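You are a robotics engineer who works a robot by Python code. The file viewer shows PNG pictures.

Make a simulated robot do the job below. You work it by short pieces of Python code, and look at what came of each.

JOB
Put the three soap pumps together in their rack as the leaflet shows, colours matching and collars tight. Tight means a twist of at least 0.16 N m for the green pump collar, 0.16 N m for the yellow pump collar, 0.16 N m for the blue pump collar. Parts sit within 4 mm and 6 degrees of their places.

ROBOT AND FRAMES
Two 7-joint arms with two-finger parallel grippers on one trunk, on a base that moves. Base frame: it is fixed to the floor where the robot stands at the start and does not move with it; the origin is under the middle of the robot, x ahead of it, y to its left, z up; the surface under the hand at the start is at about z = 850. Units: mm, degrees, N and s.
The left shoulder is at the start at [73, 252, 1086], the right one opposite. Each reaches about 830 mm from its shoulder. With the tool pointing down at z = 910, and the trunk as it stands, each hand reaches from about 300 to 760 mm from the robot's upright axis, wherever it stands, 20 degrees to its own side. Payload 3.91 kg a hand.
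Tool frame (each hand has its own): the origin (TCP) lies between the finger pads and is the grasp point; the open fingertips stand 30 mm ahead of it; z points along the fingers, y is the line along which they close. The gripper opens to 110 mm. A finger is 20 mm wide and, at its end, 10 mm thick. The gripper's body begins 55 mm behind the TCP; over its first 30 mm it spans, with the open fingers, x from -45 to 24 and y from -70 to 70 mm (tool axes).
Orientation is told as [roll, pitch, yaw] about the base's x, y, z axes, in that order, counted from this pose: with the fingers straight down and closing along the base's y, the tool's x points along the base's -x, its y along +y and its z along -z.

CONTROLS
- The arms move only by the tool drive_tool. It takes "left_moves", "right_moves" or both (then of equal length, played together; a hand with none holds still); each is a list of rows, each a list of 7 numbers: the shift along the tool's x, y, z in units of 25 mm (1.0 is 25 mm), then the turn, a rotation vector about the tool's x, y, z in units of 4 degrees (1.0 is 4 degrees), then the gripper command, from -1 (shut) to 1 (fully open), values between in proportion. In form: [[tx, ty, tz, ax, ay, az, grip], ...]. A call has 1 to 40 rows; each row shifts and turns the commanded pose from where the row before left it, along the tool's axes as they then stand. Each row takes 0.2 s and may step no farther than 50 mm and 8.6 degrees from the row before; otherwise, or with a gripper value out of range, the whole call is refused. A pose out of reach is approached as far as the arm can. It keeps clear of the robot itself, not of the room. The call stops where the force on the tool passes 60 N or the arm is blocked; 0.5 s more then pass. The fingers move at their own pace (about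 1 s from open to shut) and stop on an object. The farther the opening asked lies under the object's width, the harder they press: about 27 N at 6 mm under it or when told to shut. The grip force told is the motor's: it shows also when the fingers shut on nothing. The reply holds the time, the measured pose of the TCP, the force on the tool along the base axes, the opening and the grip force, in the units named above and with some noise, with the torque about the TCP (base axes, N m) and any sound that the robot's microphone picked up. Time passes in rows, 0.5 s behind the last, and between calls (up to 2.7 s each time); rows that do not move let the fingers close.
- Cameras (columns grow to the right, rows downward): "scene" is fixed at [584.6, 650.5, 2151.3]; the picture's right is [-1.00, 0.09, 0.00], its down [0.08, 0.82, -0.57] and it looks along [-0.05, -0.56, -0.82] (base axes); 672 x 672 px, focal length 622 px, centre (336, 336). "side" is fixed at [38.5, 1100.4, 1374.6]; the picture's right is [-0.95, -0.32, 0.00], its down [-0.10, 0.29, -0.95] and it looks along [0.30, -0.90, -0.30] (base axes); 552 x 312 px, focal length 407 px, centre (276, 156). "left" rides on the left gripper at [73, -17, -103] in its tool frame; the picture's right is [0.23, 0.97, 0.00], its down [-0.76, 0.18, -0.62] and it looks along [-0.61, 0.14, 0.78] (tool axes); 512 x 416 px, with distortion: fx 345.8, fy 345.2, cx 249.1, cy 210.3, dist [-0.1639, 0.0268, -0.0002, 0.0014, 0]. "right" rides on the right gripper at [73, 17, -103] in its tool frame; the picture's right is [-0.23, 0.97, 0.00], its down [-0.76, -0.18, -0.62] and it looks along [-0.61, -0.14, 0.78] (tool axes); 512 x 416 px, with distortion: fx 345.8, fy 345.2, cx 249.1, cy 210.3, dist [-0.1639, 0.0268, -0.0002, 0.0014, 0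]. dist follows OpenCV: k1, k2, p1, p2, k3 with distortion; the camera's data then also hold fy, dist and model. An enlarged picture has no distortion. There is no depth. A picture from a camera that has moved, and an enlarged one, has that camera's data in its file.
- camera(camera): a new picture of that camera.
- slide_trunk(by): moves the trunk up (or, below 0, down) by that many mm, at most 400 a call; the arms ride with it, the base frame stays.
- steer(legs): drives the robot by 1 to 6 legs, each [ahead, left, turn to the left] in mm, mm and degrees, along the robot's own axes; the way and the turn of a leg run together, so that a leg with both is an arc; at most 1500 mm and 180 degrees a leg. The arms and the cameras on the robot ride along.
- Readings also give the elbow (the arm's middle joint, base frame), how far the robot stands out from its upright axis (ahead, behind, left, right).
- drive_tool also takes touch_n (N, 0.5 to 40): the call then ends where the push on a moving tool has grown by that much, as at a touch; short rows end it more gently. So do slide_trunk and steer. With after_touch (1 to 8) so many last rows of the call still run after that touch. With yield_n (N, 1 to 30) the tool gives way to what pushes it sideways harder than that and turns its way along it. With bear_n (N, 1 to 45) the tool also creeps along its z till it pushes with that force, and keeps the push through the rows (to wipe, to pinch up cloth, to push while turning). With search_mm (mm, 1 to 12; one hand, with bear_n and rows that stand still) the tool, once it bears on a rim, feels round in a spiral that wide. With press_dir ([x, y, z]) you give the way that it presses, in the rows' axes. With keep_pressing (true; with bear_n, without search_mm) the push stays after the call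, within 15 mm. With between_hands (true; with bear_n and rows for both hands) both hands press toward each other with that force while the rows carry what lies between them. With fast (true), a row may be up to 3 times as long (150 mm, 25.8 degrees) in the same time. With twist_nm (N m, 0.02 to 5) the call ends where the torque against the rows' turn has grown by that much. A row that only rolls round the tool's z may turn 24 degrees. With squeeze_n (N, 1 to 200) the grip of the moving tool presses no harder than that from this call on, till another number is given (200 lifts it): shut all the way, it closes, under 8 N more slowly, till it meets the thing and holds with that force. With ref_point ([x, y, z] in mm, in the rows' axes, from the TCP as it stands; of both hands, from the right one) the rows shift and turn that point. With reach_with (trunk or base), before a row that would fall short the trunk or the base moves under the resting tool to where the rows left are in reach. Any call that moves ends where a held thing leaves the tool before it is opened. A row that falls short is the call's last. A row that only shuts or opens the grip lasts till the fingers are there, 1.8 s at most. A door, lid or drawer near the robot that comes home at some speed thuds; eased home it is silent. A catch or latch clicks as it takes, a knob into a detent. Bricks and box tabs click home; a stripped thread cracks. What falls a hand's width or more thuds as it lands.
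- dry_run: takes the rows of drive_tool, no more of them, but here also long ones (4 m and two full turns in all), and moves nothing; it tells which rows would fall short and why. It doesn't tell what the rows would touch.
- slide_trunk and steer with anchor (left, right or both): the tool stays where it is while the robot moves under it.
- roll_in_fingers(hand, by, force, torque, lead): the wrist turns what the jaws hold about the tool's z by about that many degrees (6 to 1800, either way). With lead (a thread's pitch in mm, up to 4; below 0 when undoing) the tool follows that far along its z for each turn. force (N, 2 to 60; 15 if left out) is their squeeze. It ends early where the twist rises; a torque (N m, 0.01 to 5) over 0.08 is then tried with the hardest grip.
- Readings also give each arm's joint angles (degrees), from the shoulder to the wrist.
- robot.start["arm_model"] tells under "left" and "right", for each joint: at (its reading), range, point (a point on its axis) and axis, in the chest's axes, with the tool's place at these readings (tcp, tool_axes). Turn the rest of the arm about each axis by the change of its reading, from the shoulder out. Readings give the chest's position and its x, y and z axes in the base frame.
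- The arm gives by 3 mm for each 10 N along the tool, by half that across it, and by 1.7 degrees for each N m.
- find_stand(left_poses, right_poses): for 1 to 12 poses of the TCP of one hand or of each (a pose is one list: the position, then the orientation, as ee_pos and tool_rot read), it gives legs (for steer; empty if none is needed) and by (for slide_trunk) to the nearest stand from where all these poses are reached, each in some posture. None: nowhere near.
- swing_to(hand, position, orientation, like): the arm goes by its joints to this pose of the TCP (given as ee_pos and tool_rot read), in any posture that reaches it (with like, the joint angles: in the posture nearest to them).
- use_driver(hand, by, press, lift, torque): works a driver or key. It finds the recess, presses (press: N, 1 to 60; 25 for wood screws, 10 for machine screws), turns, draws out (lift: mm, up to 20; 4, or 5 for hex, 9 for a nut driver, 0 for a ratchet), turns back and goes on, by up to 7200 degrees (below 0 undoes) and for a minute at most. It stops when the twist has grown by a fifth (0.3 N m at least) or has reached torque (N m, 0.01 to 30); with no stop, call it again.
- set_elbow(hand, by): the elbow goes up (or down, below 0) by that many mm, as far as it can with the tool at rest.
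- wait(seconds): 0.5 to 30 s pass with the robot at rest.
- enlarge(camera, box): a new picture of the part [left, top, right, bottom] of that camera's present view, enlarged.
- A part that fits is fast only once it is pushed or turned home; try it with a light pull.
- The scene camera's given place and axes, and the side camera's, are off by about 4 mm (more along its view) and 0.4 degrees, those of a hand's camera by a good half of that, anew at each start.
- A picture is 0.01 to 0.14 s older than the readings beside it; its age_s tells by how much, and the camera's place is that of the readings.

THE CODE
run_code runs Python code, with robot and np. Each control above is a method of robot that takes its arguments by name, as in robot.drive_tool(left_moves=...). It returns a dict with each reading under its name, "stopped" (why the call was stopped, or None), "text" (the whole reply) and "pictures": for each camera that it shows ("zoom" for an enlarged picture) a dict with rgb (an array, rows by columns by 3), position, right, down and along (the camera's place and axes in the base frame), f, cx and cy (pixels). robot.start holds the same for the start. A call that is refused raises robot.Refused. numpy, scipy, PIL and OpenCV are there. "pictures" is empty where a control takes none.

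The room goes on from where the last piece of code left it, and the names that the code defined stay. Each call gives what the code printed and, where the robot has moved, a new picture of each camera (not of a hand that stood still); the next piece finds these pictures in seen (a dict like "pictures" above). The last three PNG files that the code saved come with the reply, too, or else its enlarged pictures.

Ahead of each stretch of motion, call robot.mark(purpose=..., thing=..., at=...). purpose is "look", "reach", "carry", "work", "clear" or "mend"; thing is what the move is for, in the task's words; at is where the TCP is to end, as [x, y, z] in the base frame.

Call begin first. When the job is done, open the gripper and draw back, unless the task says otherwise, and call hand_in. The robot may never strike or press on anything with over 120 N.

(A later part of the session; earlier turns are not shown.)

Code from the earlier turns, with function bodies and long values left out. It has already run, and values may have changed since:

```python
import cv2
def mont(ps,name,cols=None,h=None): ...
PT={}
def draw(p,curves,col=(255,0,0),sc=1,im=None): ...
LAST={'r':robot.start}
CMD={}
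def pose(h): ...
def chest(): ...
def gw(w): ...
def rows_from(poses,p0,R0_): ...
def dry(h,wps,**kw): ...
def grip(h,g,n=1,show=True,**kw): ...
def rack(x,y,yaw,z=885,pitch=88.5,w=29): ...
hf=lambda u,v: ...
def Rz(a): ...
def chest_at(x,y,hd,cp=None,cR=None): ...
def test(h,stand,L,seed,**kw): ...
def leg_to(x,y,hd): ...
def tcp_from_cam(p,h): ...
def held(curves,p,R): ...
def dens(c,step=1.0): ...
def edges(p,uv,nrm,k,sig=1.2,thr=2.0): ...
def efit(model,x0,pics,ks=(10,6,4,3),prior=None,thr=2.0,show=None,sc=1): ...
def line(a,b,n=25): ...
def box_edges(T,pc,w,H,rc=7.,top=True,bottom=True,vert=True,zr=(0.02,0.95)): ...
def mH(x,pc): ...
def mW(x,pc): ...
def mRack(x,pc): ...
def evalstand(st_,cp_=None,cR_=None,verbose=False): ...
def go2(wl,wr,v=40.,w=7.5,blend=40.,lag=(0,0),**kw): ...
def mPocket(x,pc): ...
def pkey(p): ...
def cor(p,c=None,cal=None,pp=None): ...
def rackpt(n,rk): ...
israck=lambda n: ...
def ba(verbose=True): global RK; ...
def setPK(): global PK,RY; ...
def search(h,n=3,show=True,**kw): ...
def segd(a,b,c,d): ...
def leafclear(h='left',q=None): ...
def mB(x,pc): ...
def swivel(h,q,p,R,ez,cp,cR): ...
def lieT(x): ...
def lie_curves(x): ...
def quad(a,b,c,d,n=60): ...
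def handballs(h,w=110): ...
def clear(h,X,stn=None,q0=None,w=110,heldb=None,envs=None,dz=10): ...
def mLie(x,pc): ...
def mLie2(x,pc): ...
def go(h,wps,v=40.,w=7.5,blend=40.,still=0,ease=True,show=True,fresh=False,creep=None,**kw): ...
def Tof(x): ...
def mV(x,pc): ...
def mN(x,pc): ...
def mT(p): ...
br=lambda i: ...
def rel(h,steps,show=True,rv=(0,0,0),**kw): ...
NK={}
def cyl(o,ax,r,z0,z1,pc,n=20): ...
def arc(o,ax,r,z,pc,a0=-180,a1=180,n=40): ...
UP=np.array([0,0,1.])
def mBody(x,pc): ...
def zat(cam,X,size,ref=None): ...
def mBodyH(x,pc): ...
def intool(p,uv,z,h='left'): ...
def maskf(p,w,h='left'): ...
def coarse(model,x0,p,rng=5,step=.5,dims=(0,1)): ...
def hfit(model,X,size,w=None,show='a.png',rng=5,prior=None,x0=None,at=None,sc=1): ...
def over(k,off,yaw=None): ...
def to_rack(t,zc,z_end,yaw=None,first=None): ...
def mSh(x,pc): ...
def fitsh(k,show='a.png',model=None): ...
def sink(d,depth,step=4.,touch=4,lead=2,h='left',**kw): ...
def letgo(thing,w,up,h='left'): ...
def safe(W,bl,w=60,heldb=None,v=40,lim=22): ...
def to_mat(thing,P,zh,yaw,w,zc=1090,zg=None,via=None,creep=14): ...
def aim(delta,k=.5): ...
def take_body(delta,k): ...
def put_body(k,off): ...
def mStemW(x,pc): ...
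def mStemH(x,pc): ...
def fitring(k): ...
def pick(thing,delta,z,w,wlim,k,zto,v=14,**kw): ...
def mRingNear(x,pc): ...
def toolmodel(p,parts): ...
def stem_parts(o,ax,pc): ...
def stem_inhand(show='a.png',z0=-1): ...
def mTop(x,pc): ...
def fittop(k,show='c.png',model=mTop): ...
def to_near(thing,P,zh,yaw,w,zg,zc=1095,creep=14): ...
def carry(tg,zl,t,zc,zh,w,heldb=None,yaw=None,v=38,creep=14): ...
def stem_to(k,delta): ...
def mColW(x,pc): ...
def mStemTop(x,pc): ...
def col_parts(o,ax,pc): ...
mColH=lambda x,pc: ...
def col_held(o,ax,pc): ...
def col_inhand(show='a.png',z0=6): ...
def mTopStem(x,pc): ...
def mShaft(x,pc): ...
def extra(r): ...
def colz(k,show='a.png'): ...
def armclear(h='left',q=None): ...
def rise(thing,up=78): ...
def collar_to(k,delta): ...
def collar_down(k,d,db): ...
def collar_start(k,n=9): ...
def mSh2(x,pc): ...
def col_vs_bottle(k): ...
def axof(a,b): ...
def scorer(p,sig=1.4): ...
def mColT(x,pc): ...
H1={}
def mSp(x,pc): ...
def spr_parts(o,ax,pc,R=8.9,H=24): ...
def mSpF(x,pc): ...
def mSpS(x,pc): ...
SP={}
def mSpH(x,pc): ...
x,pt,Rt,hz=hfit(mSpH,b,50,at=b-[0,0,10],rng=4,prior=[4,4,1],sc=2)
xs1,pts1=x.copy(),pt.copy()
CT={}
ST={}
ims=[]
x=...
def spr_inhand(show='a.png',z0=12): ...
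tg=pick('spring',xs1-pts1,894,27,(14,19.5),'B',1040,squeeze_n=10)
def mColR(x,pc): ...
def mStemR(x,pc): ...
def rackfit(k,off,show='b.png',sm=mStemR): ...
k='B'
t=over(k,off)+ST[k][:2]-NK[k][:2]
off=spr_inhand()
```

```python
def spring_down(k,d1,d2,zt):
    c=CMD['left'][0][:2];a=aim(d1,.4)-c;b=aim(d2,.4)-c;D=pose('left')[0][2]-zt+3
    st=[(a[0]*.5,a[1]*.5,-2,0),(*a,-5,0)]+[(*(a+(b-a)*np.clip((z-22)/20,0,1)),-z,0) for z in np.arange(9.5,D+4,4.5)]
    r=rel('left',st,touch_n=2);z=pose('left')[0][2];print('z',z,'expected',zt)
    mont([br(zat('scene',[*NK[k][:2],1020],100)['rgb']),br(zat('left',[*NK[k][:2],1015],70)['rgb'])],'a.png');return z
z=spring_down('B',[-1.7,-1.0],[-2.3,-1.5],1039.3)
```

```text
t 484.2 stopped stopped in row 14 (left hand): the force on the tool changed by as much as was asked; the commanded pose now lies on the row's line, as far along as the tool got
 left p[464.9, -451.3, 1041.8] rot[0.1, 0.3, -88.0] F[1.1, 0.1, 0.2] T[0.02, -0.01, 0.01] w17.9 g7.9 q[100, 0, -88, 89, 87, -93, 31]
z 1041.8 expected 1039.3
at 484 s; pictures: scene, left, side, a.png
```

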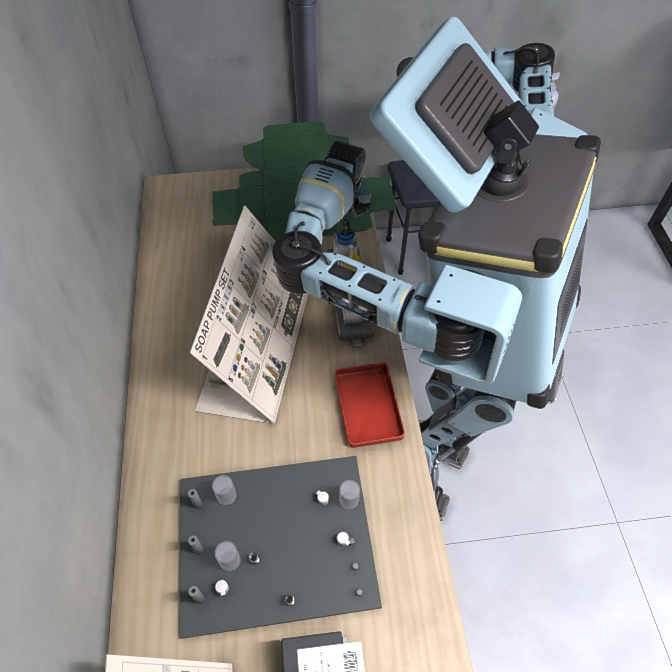

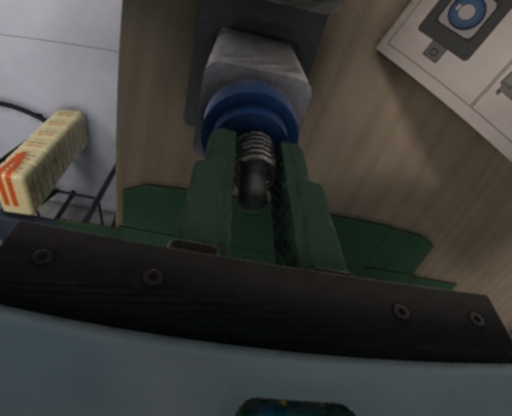

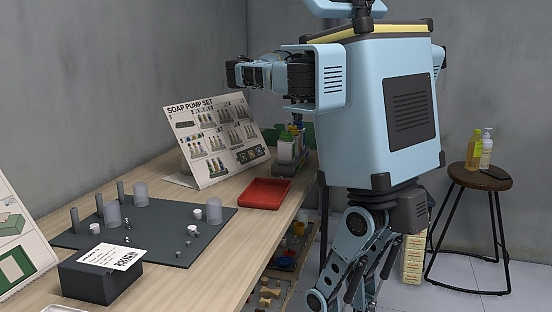

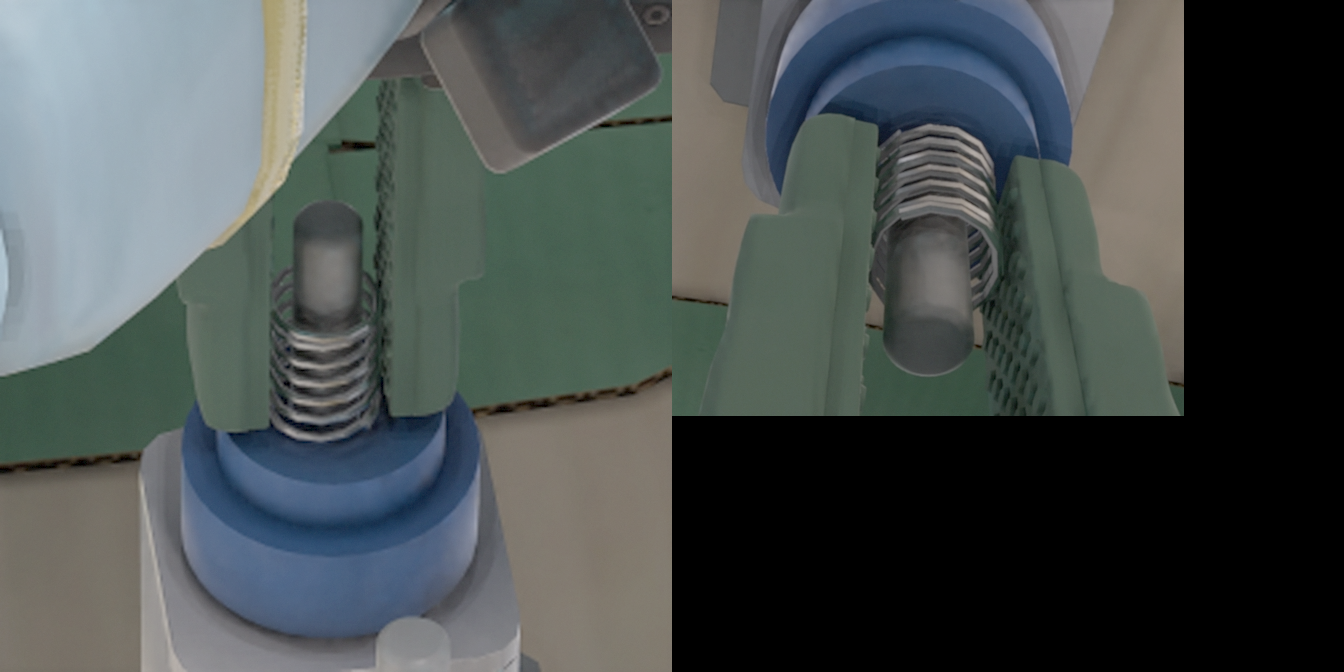

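```python
letgo('spring',32,57)
b=SP[2];r=to_mat('spring',b,931,-30,32,zc=1095,zg=894)
x,pt,Rt,hz=hfit(mSpH,b,50,at=b-[0,0,10],rng=4,prior=[4,4,1],sc=2)
mont([br(zat('side',[460,-365,1015],190)['rgb']),br(zat('scene',[*NK['B'][:2],1015],110)['rgb'])],'b.png')
H1['hd3']=zat('left',PT['head3']-[0,0,8],60);mont([br(H1['hd3']['rgb'])],'c.png')
```

```text
let go [465.4, -450.7, 1097.3] None 31.9
  leaflet 111; 24 every row is in reach
t 491.4 stopped None
 left p[722.7, 294.9, 929.5] rot[-0.4, -0.2, -30.3] F[-0.1, -0.4, -0.7] T[0.01, 0.03, 0.03] w31.9 g0.1 q[89, 103, -100, 88, 95, -66, -17]
  off [ 2.2 -3.  -1.5] rows 27 elbow [442.1, 330.7, 1242.1]
fit [721.12 297.19 883.15] n 63 med 0.23 inl 0.95
  cam tcp [722.4 294.2 928.4] part-tcp [ -1.3   3.  -45.3] in tool [ 2.8  2.3 45.3]
at 491 s; pictures: scene, left, side, a.png, b.png, c.png
```

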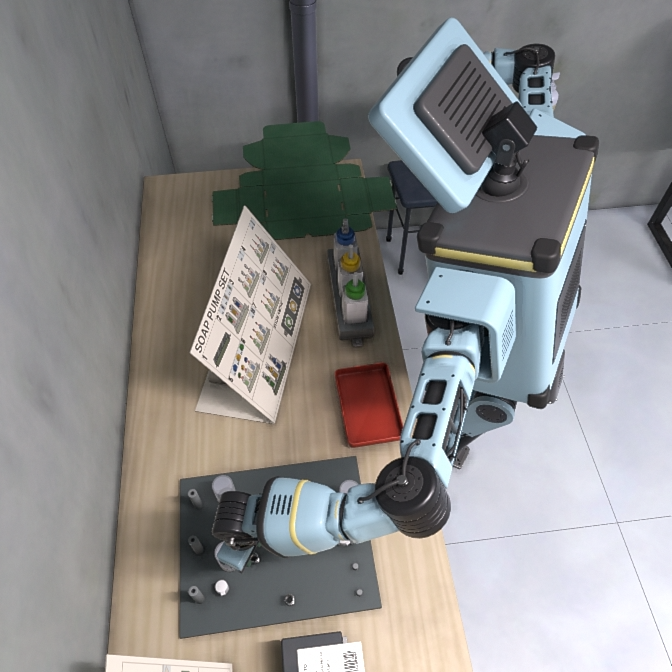

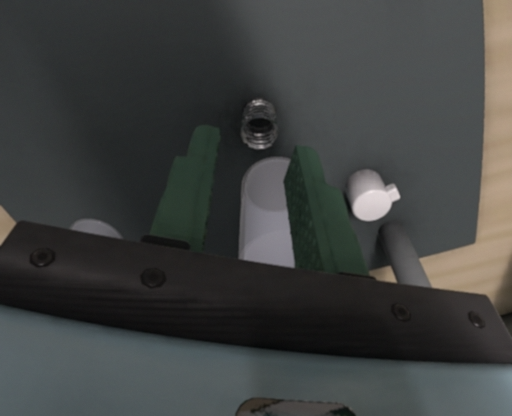

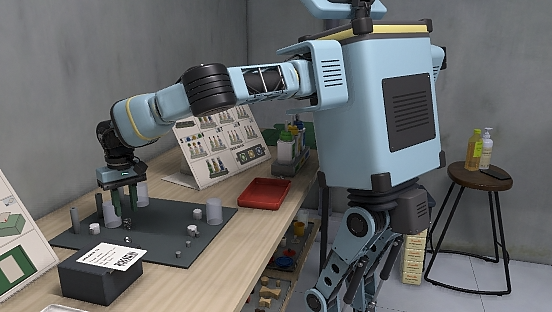

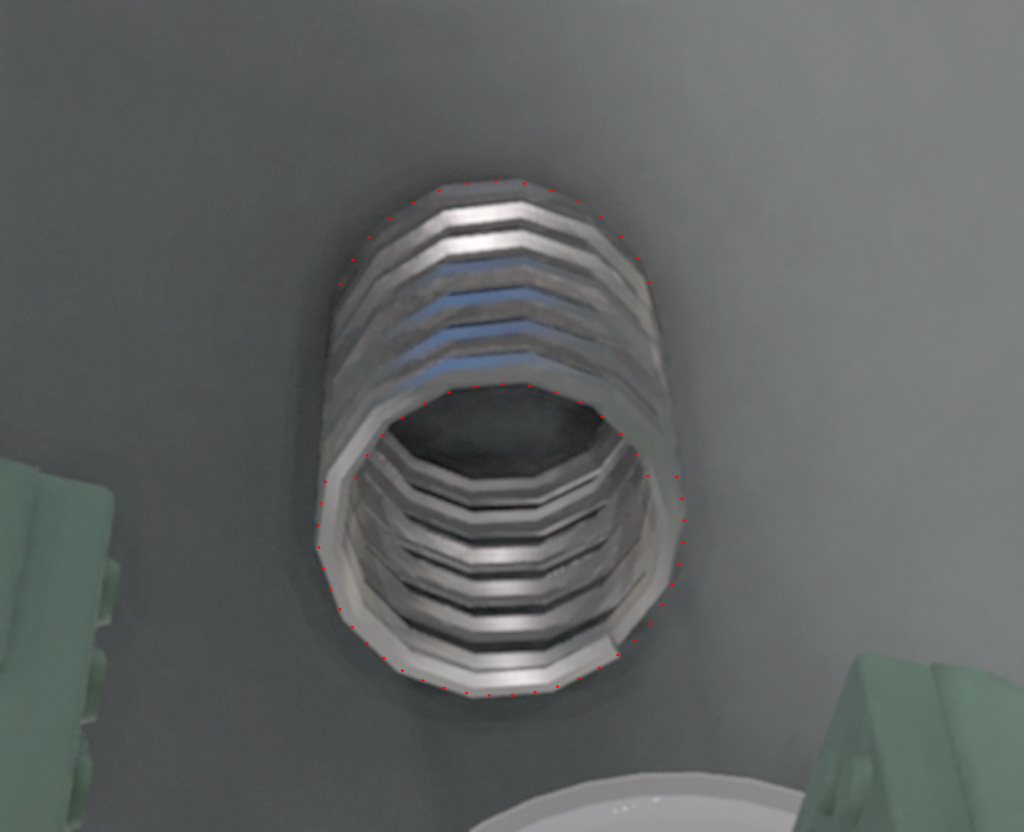

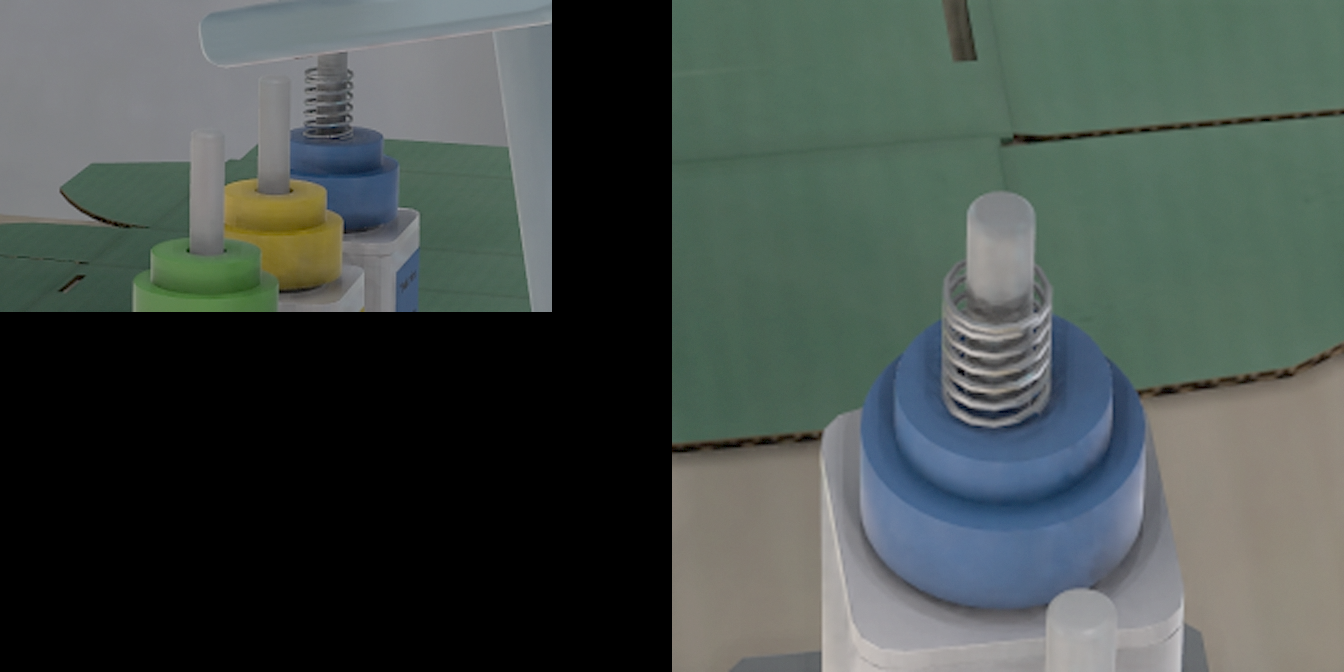

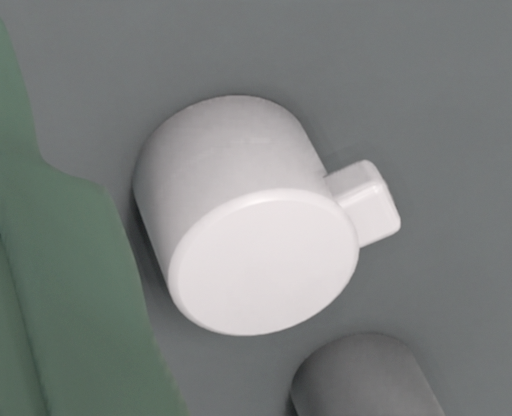

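```python
def spring_to(k,delta):
    tg=pick('spring',delta,894,27,(14,19.5),k,1041)
    off=spr_inhand(z0=11);assert abs(off[0])<3.5 and 32<off[2]<38,off
    t=over(k,off)+CT[k][:2]-NK[k][:2]+.5*(ST[k][:2]-CT[k][:2])+[-.7,0]
    r=carry(tg,1005,t,1135,1096,20,np.array([(0,0,24,14)]))
    dc,ds,h=rackfit(k,off)
    mont([br(zat('scene',[*NK[k][:2],1055],100)['rgb']),br(zat('left',pose('left')[0]-[0,0,25],55)['rgb'])],'c.png');return off,dc,ds
off,dc,ds=spring_to('Y',x-pt)
```

```text
t 492.7 stopped None
 left p[722.3, 297.7, 891.7] rot[-0.5, -0.1, -30.3] F[0.3, -0.7, 0.5] T[0.04, 0.01, -0.02] w29.3 g0.0 q[86, 100, -105, 84, 97, -59, -18]
  off [ 2.  -1.8 -2.3] rows 5 elbow [455.8, 324.3, 1235.7]
t 494.2 stopped None
 left p[720.0, 295.8, 891.7] rot[-0.4, -0.1, -30.3] F[-0.1, -0.1, 0.5] T[-0.02, -0.01, -0.03] w18.4 g8.1 q[86, 100, -105, 85, 97, -59, -18]
fit [ 0.34  7.96 -0.09 -0.2 ] n 85 med 0.38 inl 0.96
  spring foot in tool [ 0.4 -0.2 32. ]
Traceback (most recent call last):
  File "code117", line 8, in <module>
    off,dc,ds=spring_to('Y',x-pt)
              ~~~~~~~~~^^^^^^^^^^
  File "code117", line 3, in spring_to
    off=spr_inhand(z0=11);assert abs(off[0])<3.5 and 32<off[2]<38,off
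                                 ^^^^^^^^^^^^^^^^^^^^^^^^^^^^^^^^
AssertionError: [ 0.4 -0.2 32. ]
at 494 s; pictures: scene, left, side, a.png
```

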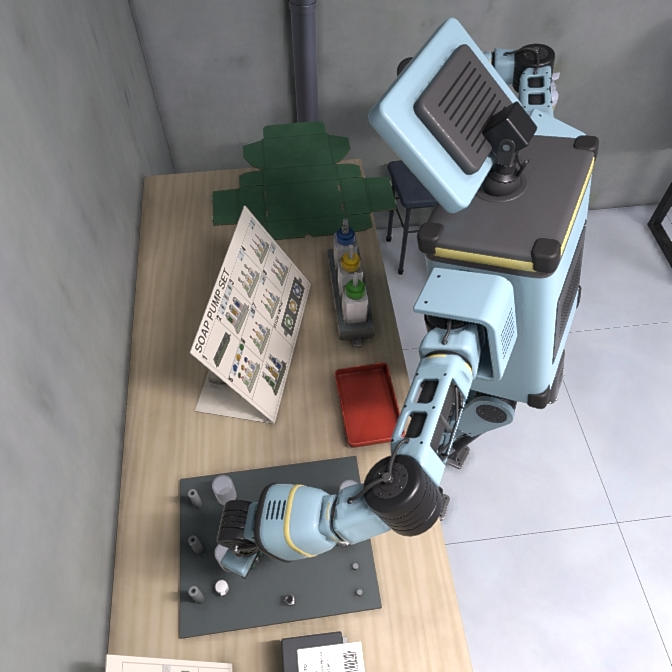

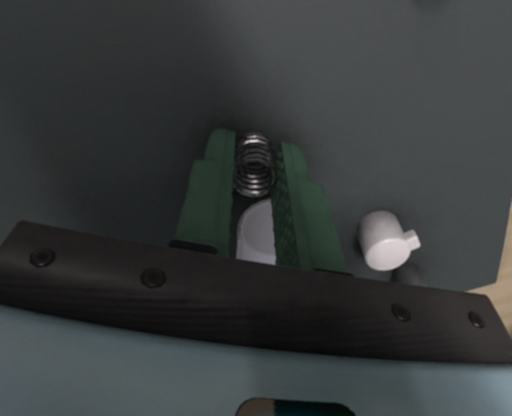

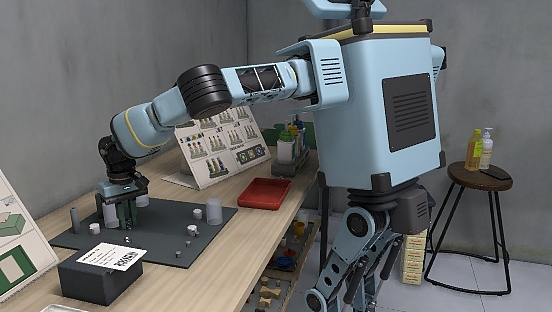

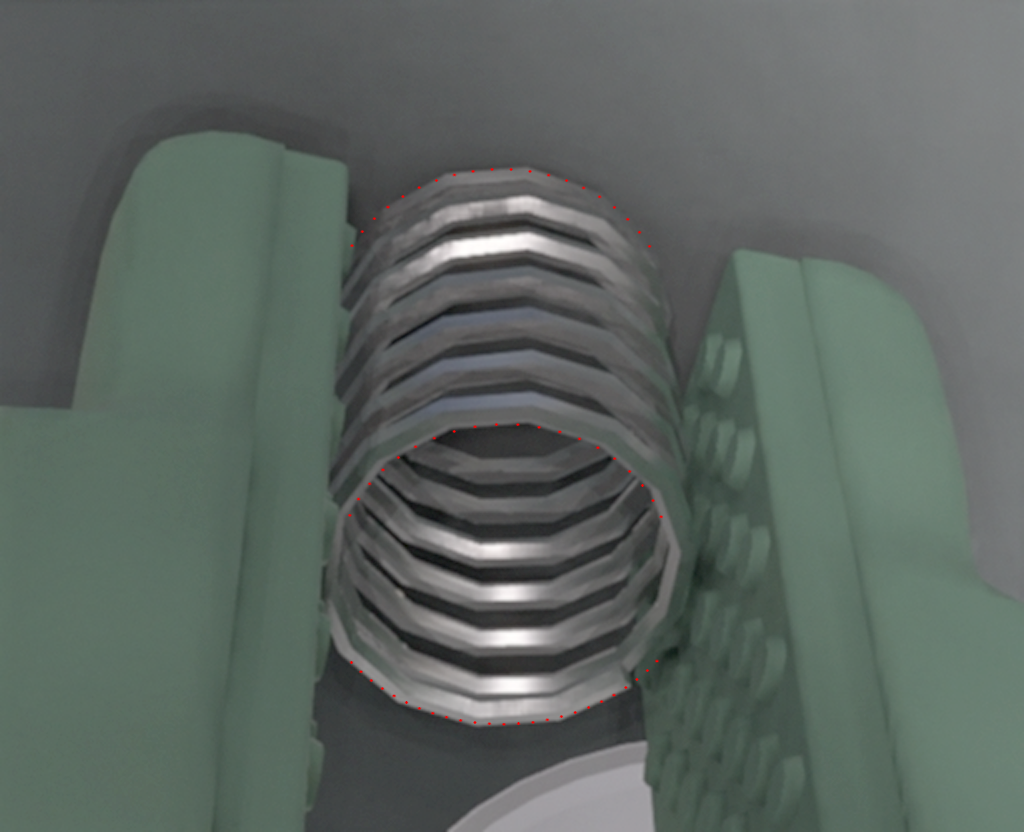

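```python
def spring_carry(k,off):
    tg=CMD['left'][0][:2].copy()
    t=over(k,off)+CT[k][:2]-NK[k][:2]+.5*(ST[k][:2]-CT[k][:2])+[-.7,0]
    r=carry(tg,1005,t,1135,1061+off[2],20,np.array([(0,0,24,14)]))
    dc,ds,h=rackfit(k,off)
    mont([br(zat('scene',[*NK[k][:2],1055],100)['rgb']),br(zat('left',pose('left')[0]-[0,0,25],55)['rgb'])],'c.png');return dc,ds
off=np.array([.4,-.1,32.]);dc,ds=spring_carry('Y',off)
```

```text
leaflet 119; 25 every row is in reach
t 500.3 stopped None
 left p[458.0, -364.9, 1094.1] rot[0.0, -0.3, -88.6] F[0.6, -0.7, -0.4] T[0.03, 0.01, -0.01] w18.3 g8.4 q[103, 13, -82, 110, 93, -97, 39]
  off [-1.5 -1.6  1.1] rows 28 elbow [623.6, -105.0, 1242.9]
fit [ 459.85 -364.12 1007.76] n 114 med 0.21 inl 0.97
fit [ 459.78 -363.35 1048.76] n 66 med 0.14 inl 0.98
collar-part [ 1.5 -0.3] stem-part [1.4 0.4] part foot over stem top 12.8
at 500 s; pictures: scene, left, side, b.png, c.png
```

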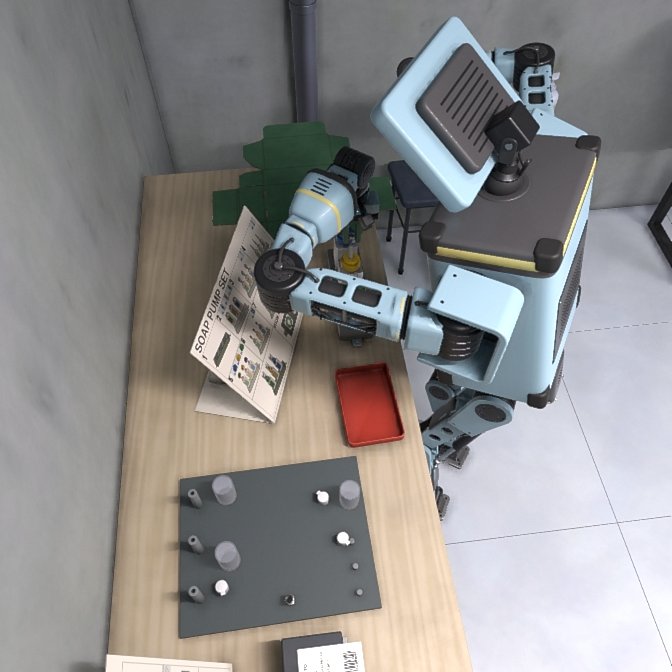

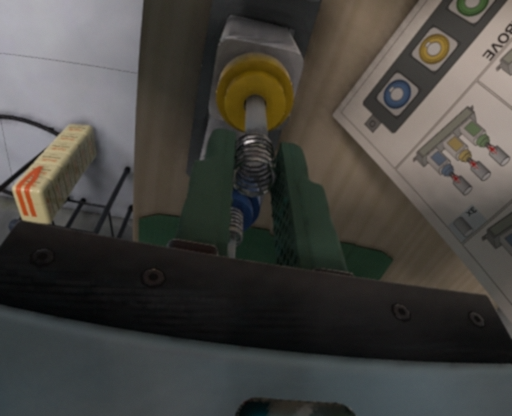

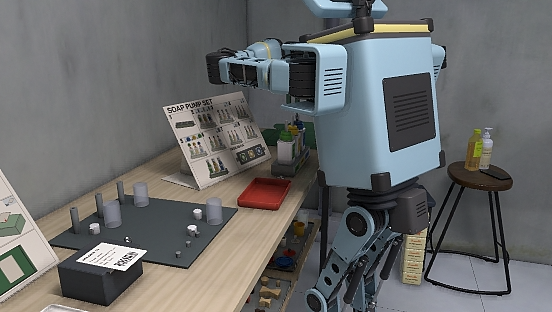

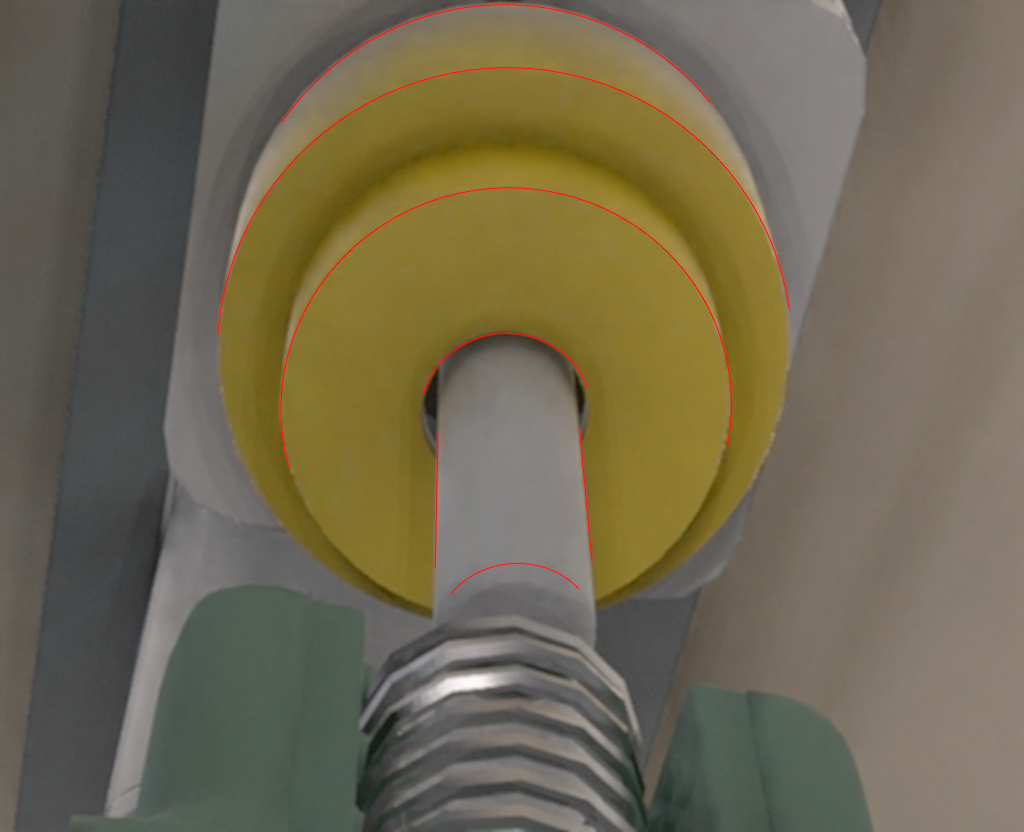

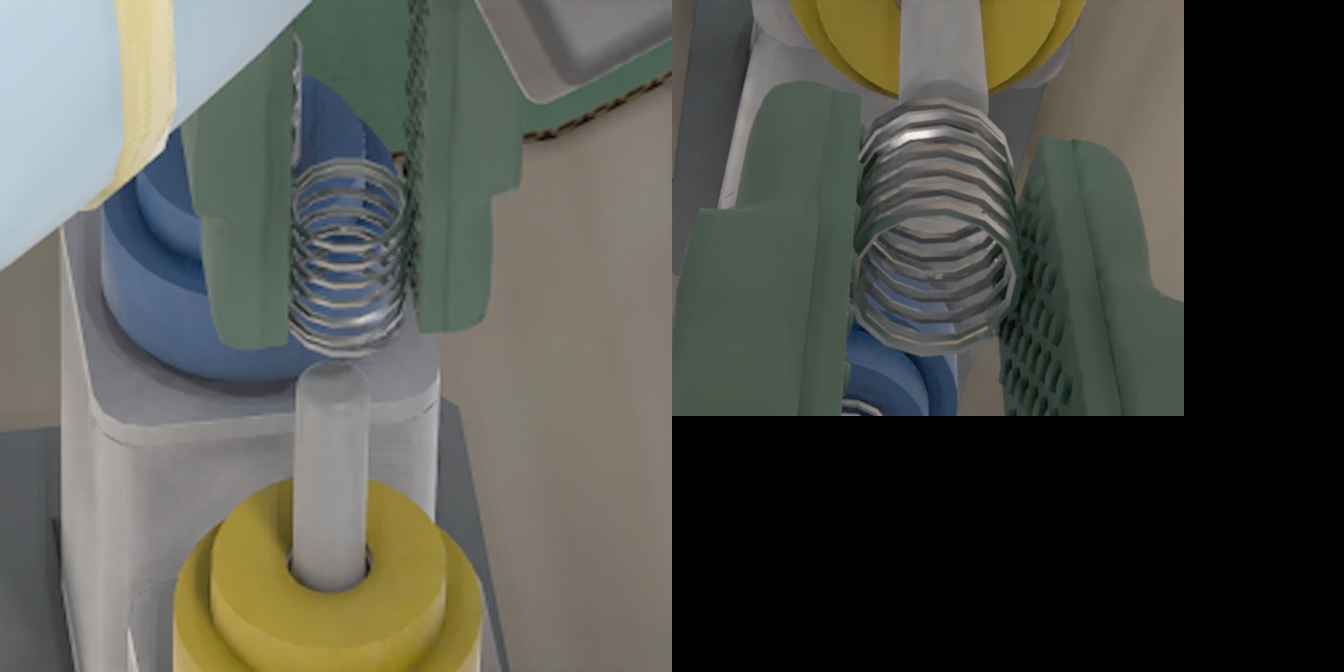

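```python
z=spring_down('Y',ds,dc,1039)
```

```text
t 503.8 stopped stopped in row 14 (left hand): the force on the tool changed by as much as was asked; the commanded pose now lies on the row's line, as far along as the tool got
 left p[460.4, -367.3, 1040.0] rot[0.0, -0.2, -88.6] F[0.9, 0.2, 0.4] T[0.02, 0.02, -0.01] w18.3 g7.8 q[99, 13, -88, 110, 87, -93, 39]
z 1040.0 expected 1039
at 504 s; pictures: scene, left, side, a.png
```

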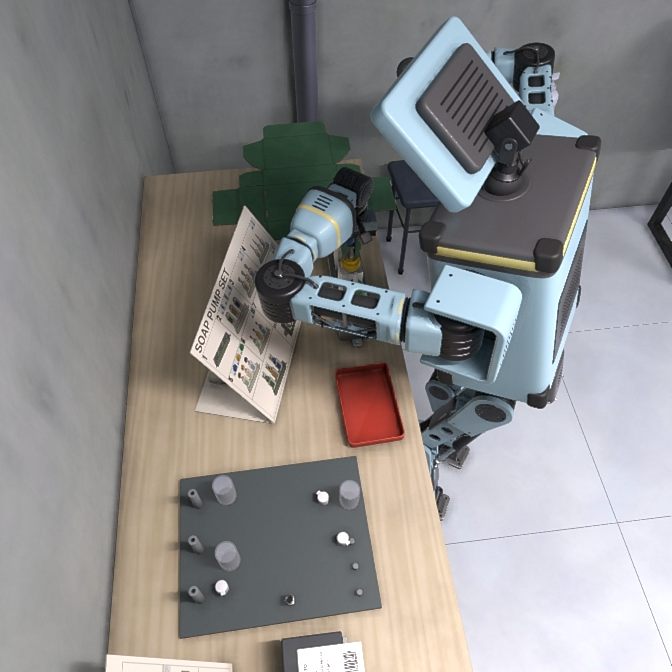

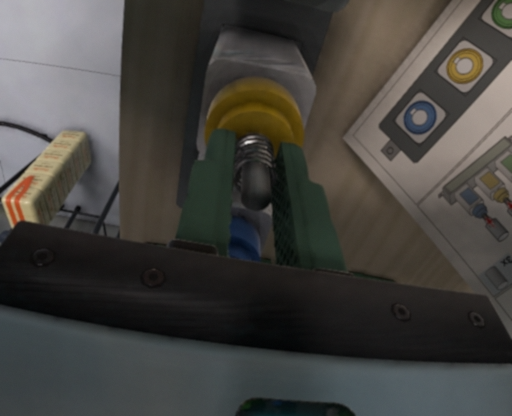

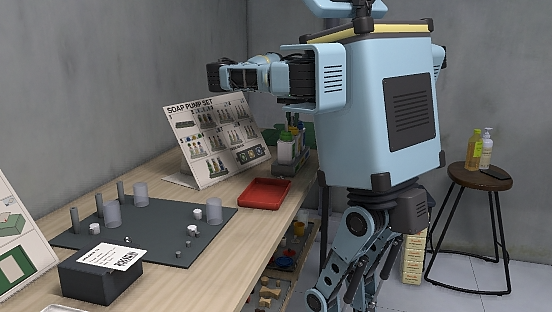

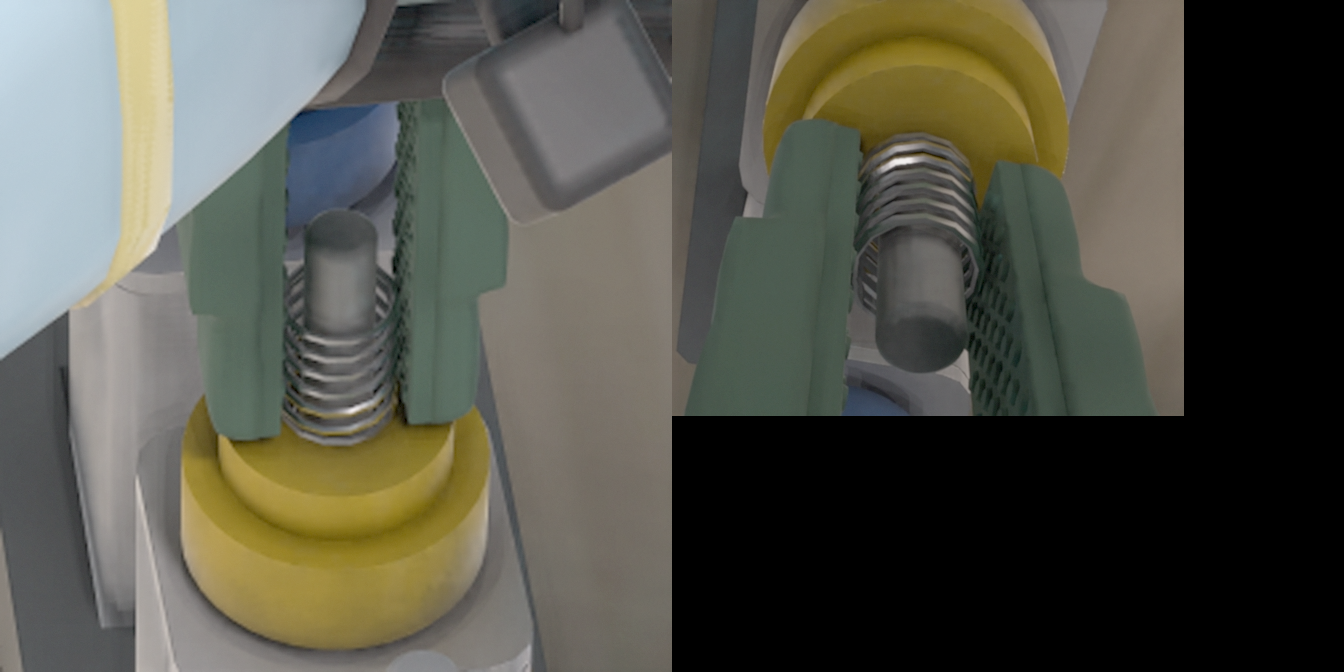

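```python
letgo('spring',32,59)
b=SP[3];r=to_mat('spring',b,932,-40,32,zc=1095,zg=894)
x,pt,Rt,hz=hfit(mSpH,b,50,at=b-[0,0,10],rng=4,prior=[4,4,1],sc=2)
mont([br(zat('side',[460,-365,1015],190)['rgb']),br(zat('scene',[*NK['Y'][:2],1015],110)['rgb'])],'b.png')
```

```text
let go [460.2, -366.2, 1098.2] None 32.2
  leaflet 111; 24 every row is in reach
t 511.1 stopped None
 left p[649.7, 384.4, 928.6] rot[-0.2, -0.3, -39.7] F[0.6, 0.0, 0.0] T[0.0, 0.01, 0.0] w32.2 g0.1 q[100, 116, -110, 86, 94, -67, -40]
  off [-3.8  2.2 -3.4] rows 27 elbow [367.4, 353.8, 1233.9]
fit [653.82 383.17 881.59] n 61 med 0.30 inl 0.92
  cam tcp [650.5 384.6 926.2] part-tcp [  3.3  -1.4 -44.6] in tool [-3.3  1.2 44.6]
at 511 s; pictures: scene, left, side, a.png, b.png
```

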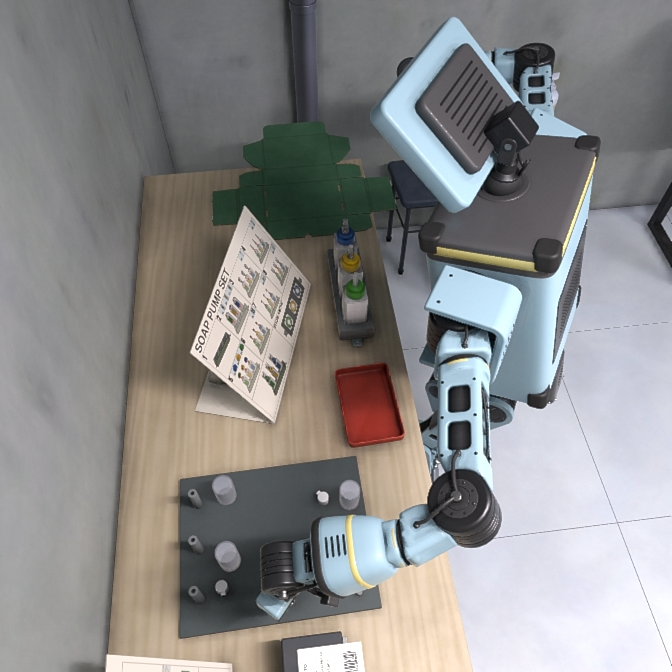

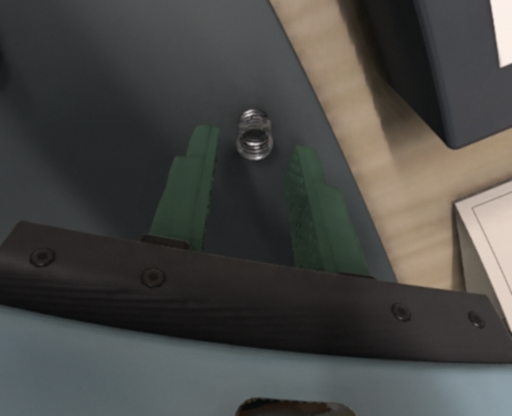

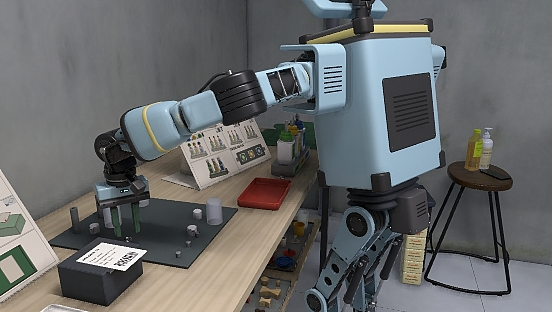

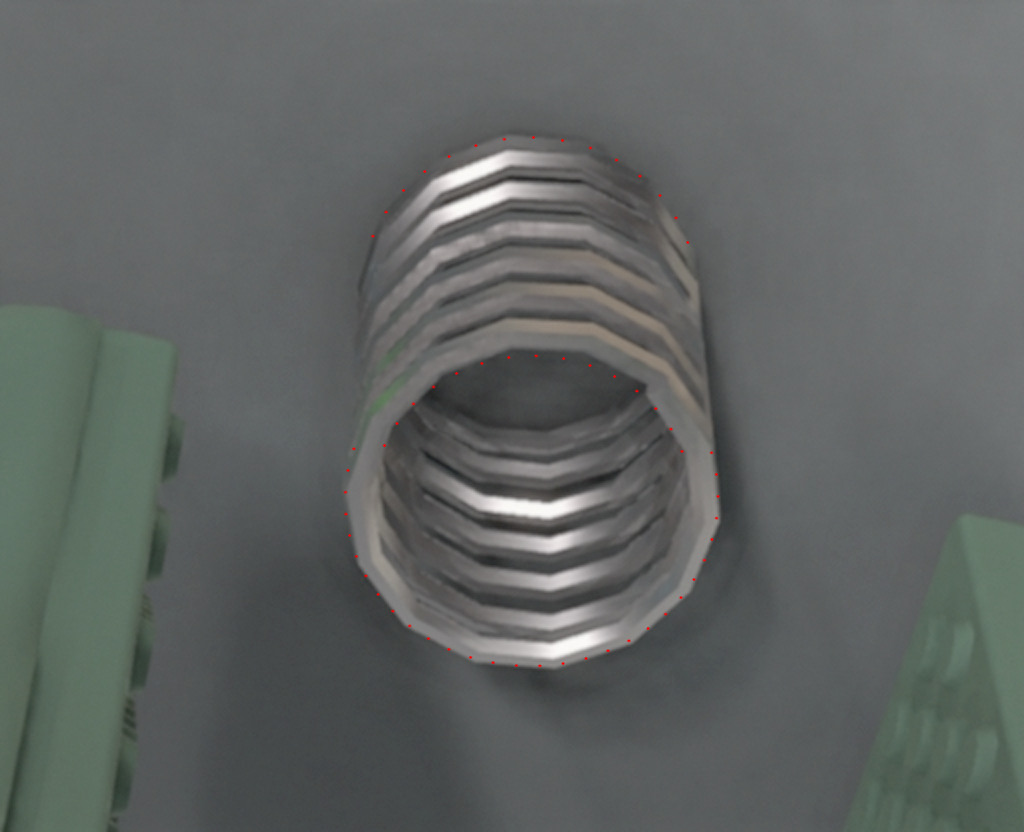

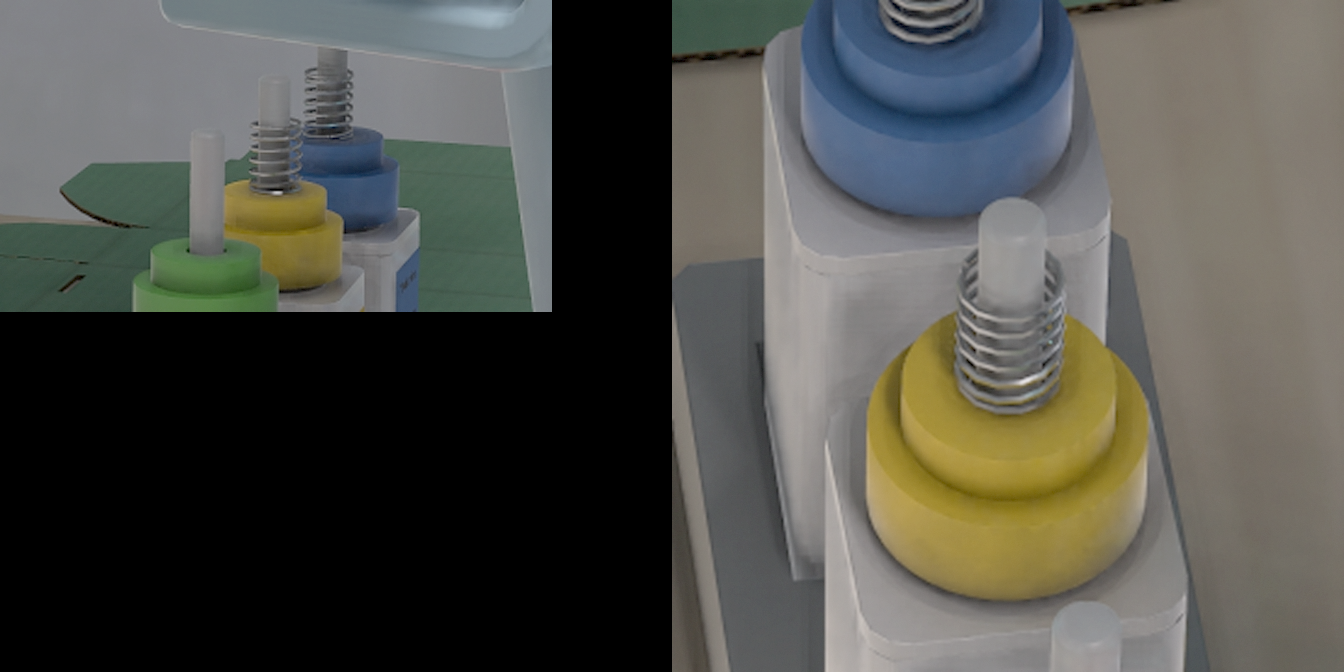

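```python
tg=pick('spring',x-pt,898,27,(14,19.5),'G',1041)
off=spr_inhand(z0=11);assert abs(off[0])<3.5 and 31<off[2]<38,off
dc,ds=spring_carry('G',off)
```

```text
t 512.4 stopped None
 left p[650.8, 382.3, 893.6] rot[-0.3, -0.1, -39.9] F[0.4, 0.5, -0.2] T[-0.05, 0.0, 0.02] w27.4 g0.1 q[100, 113, -117, 84, 95, -61, -41]
  off [-4.1  0.4 -4.4] rows 5 elbow [382.4, 350.8, 1229.5]
t 513.9 stopped None
 left p[650.8, 382.2, 893.8] rot[-0.3, -0.2, -39.9] F[0.0, 0.4, -0.3] T[0.03, -0.01, -0.03] w17.6 g8.4 q[100, 113, -116, 84, 95, -61, -41]
fit [-2.49 11.09  0.91 -0.14] n 53 med 0.39 inl 0.94
  spring foot in tool [-2.9 -0.1 35.1]
  leaflet 136; 25 every row is in reach
t 520.0 stopped None
 left p[457.0, -273.0, 1095.9] rot[-0.3, -0.4, -87.9] F[0.4, 0.9, -0.6] T[0.0, -0.01, -0.02] w17.6 g8.4 q[104, 26, -81, 129, 96, -97, 45]
  off [ 0.4  1.  -0.2] rows 28 elbow [643.8, -30.1, 1246.0]
fit [ 457.23 -277.87 1007.59] n 98 med 0.51 inl 0.91
fit [ 456.85 -277.43 1048.59] n 65 med 0.10 inl 0.92
collar-part [ 1.7 -1.4] stem-part [ 1.3 -0.9] part foot over stem top 11.9
at 520 s; pictures: scene, left, side, a.png, b.png, c.png
```

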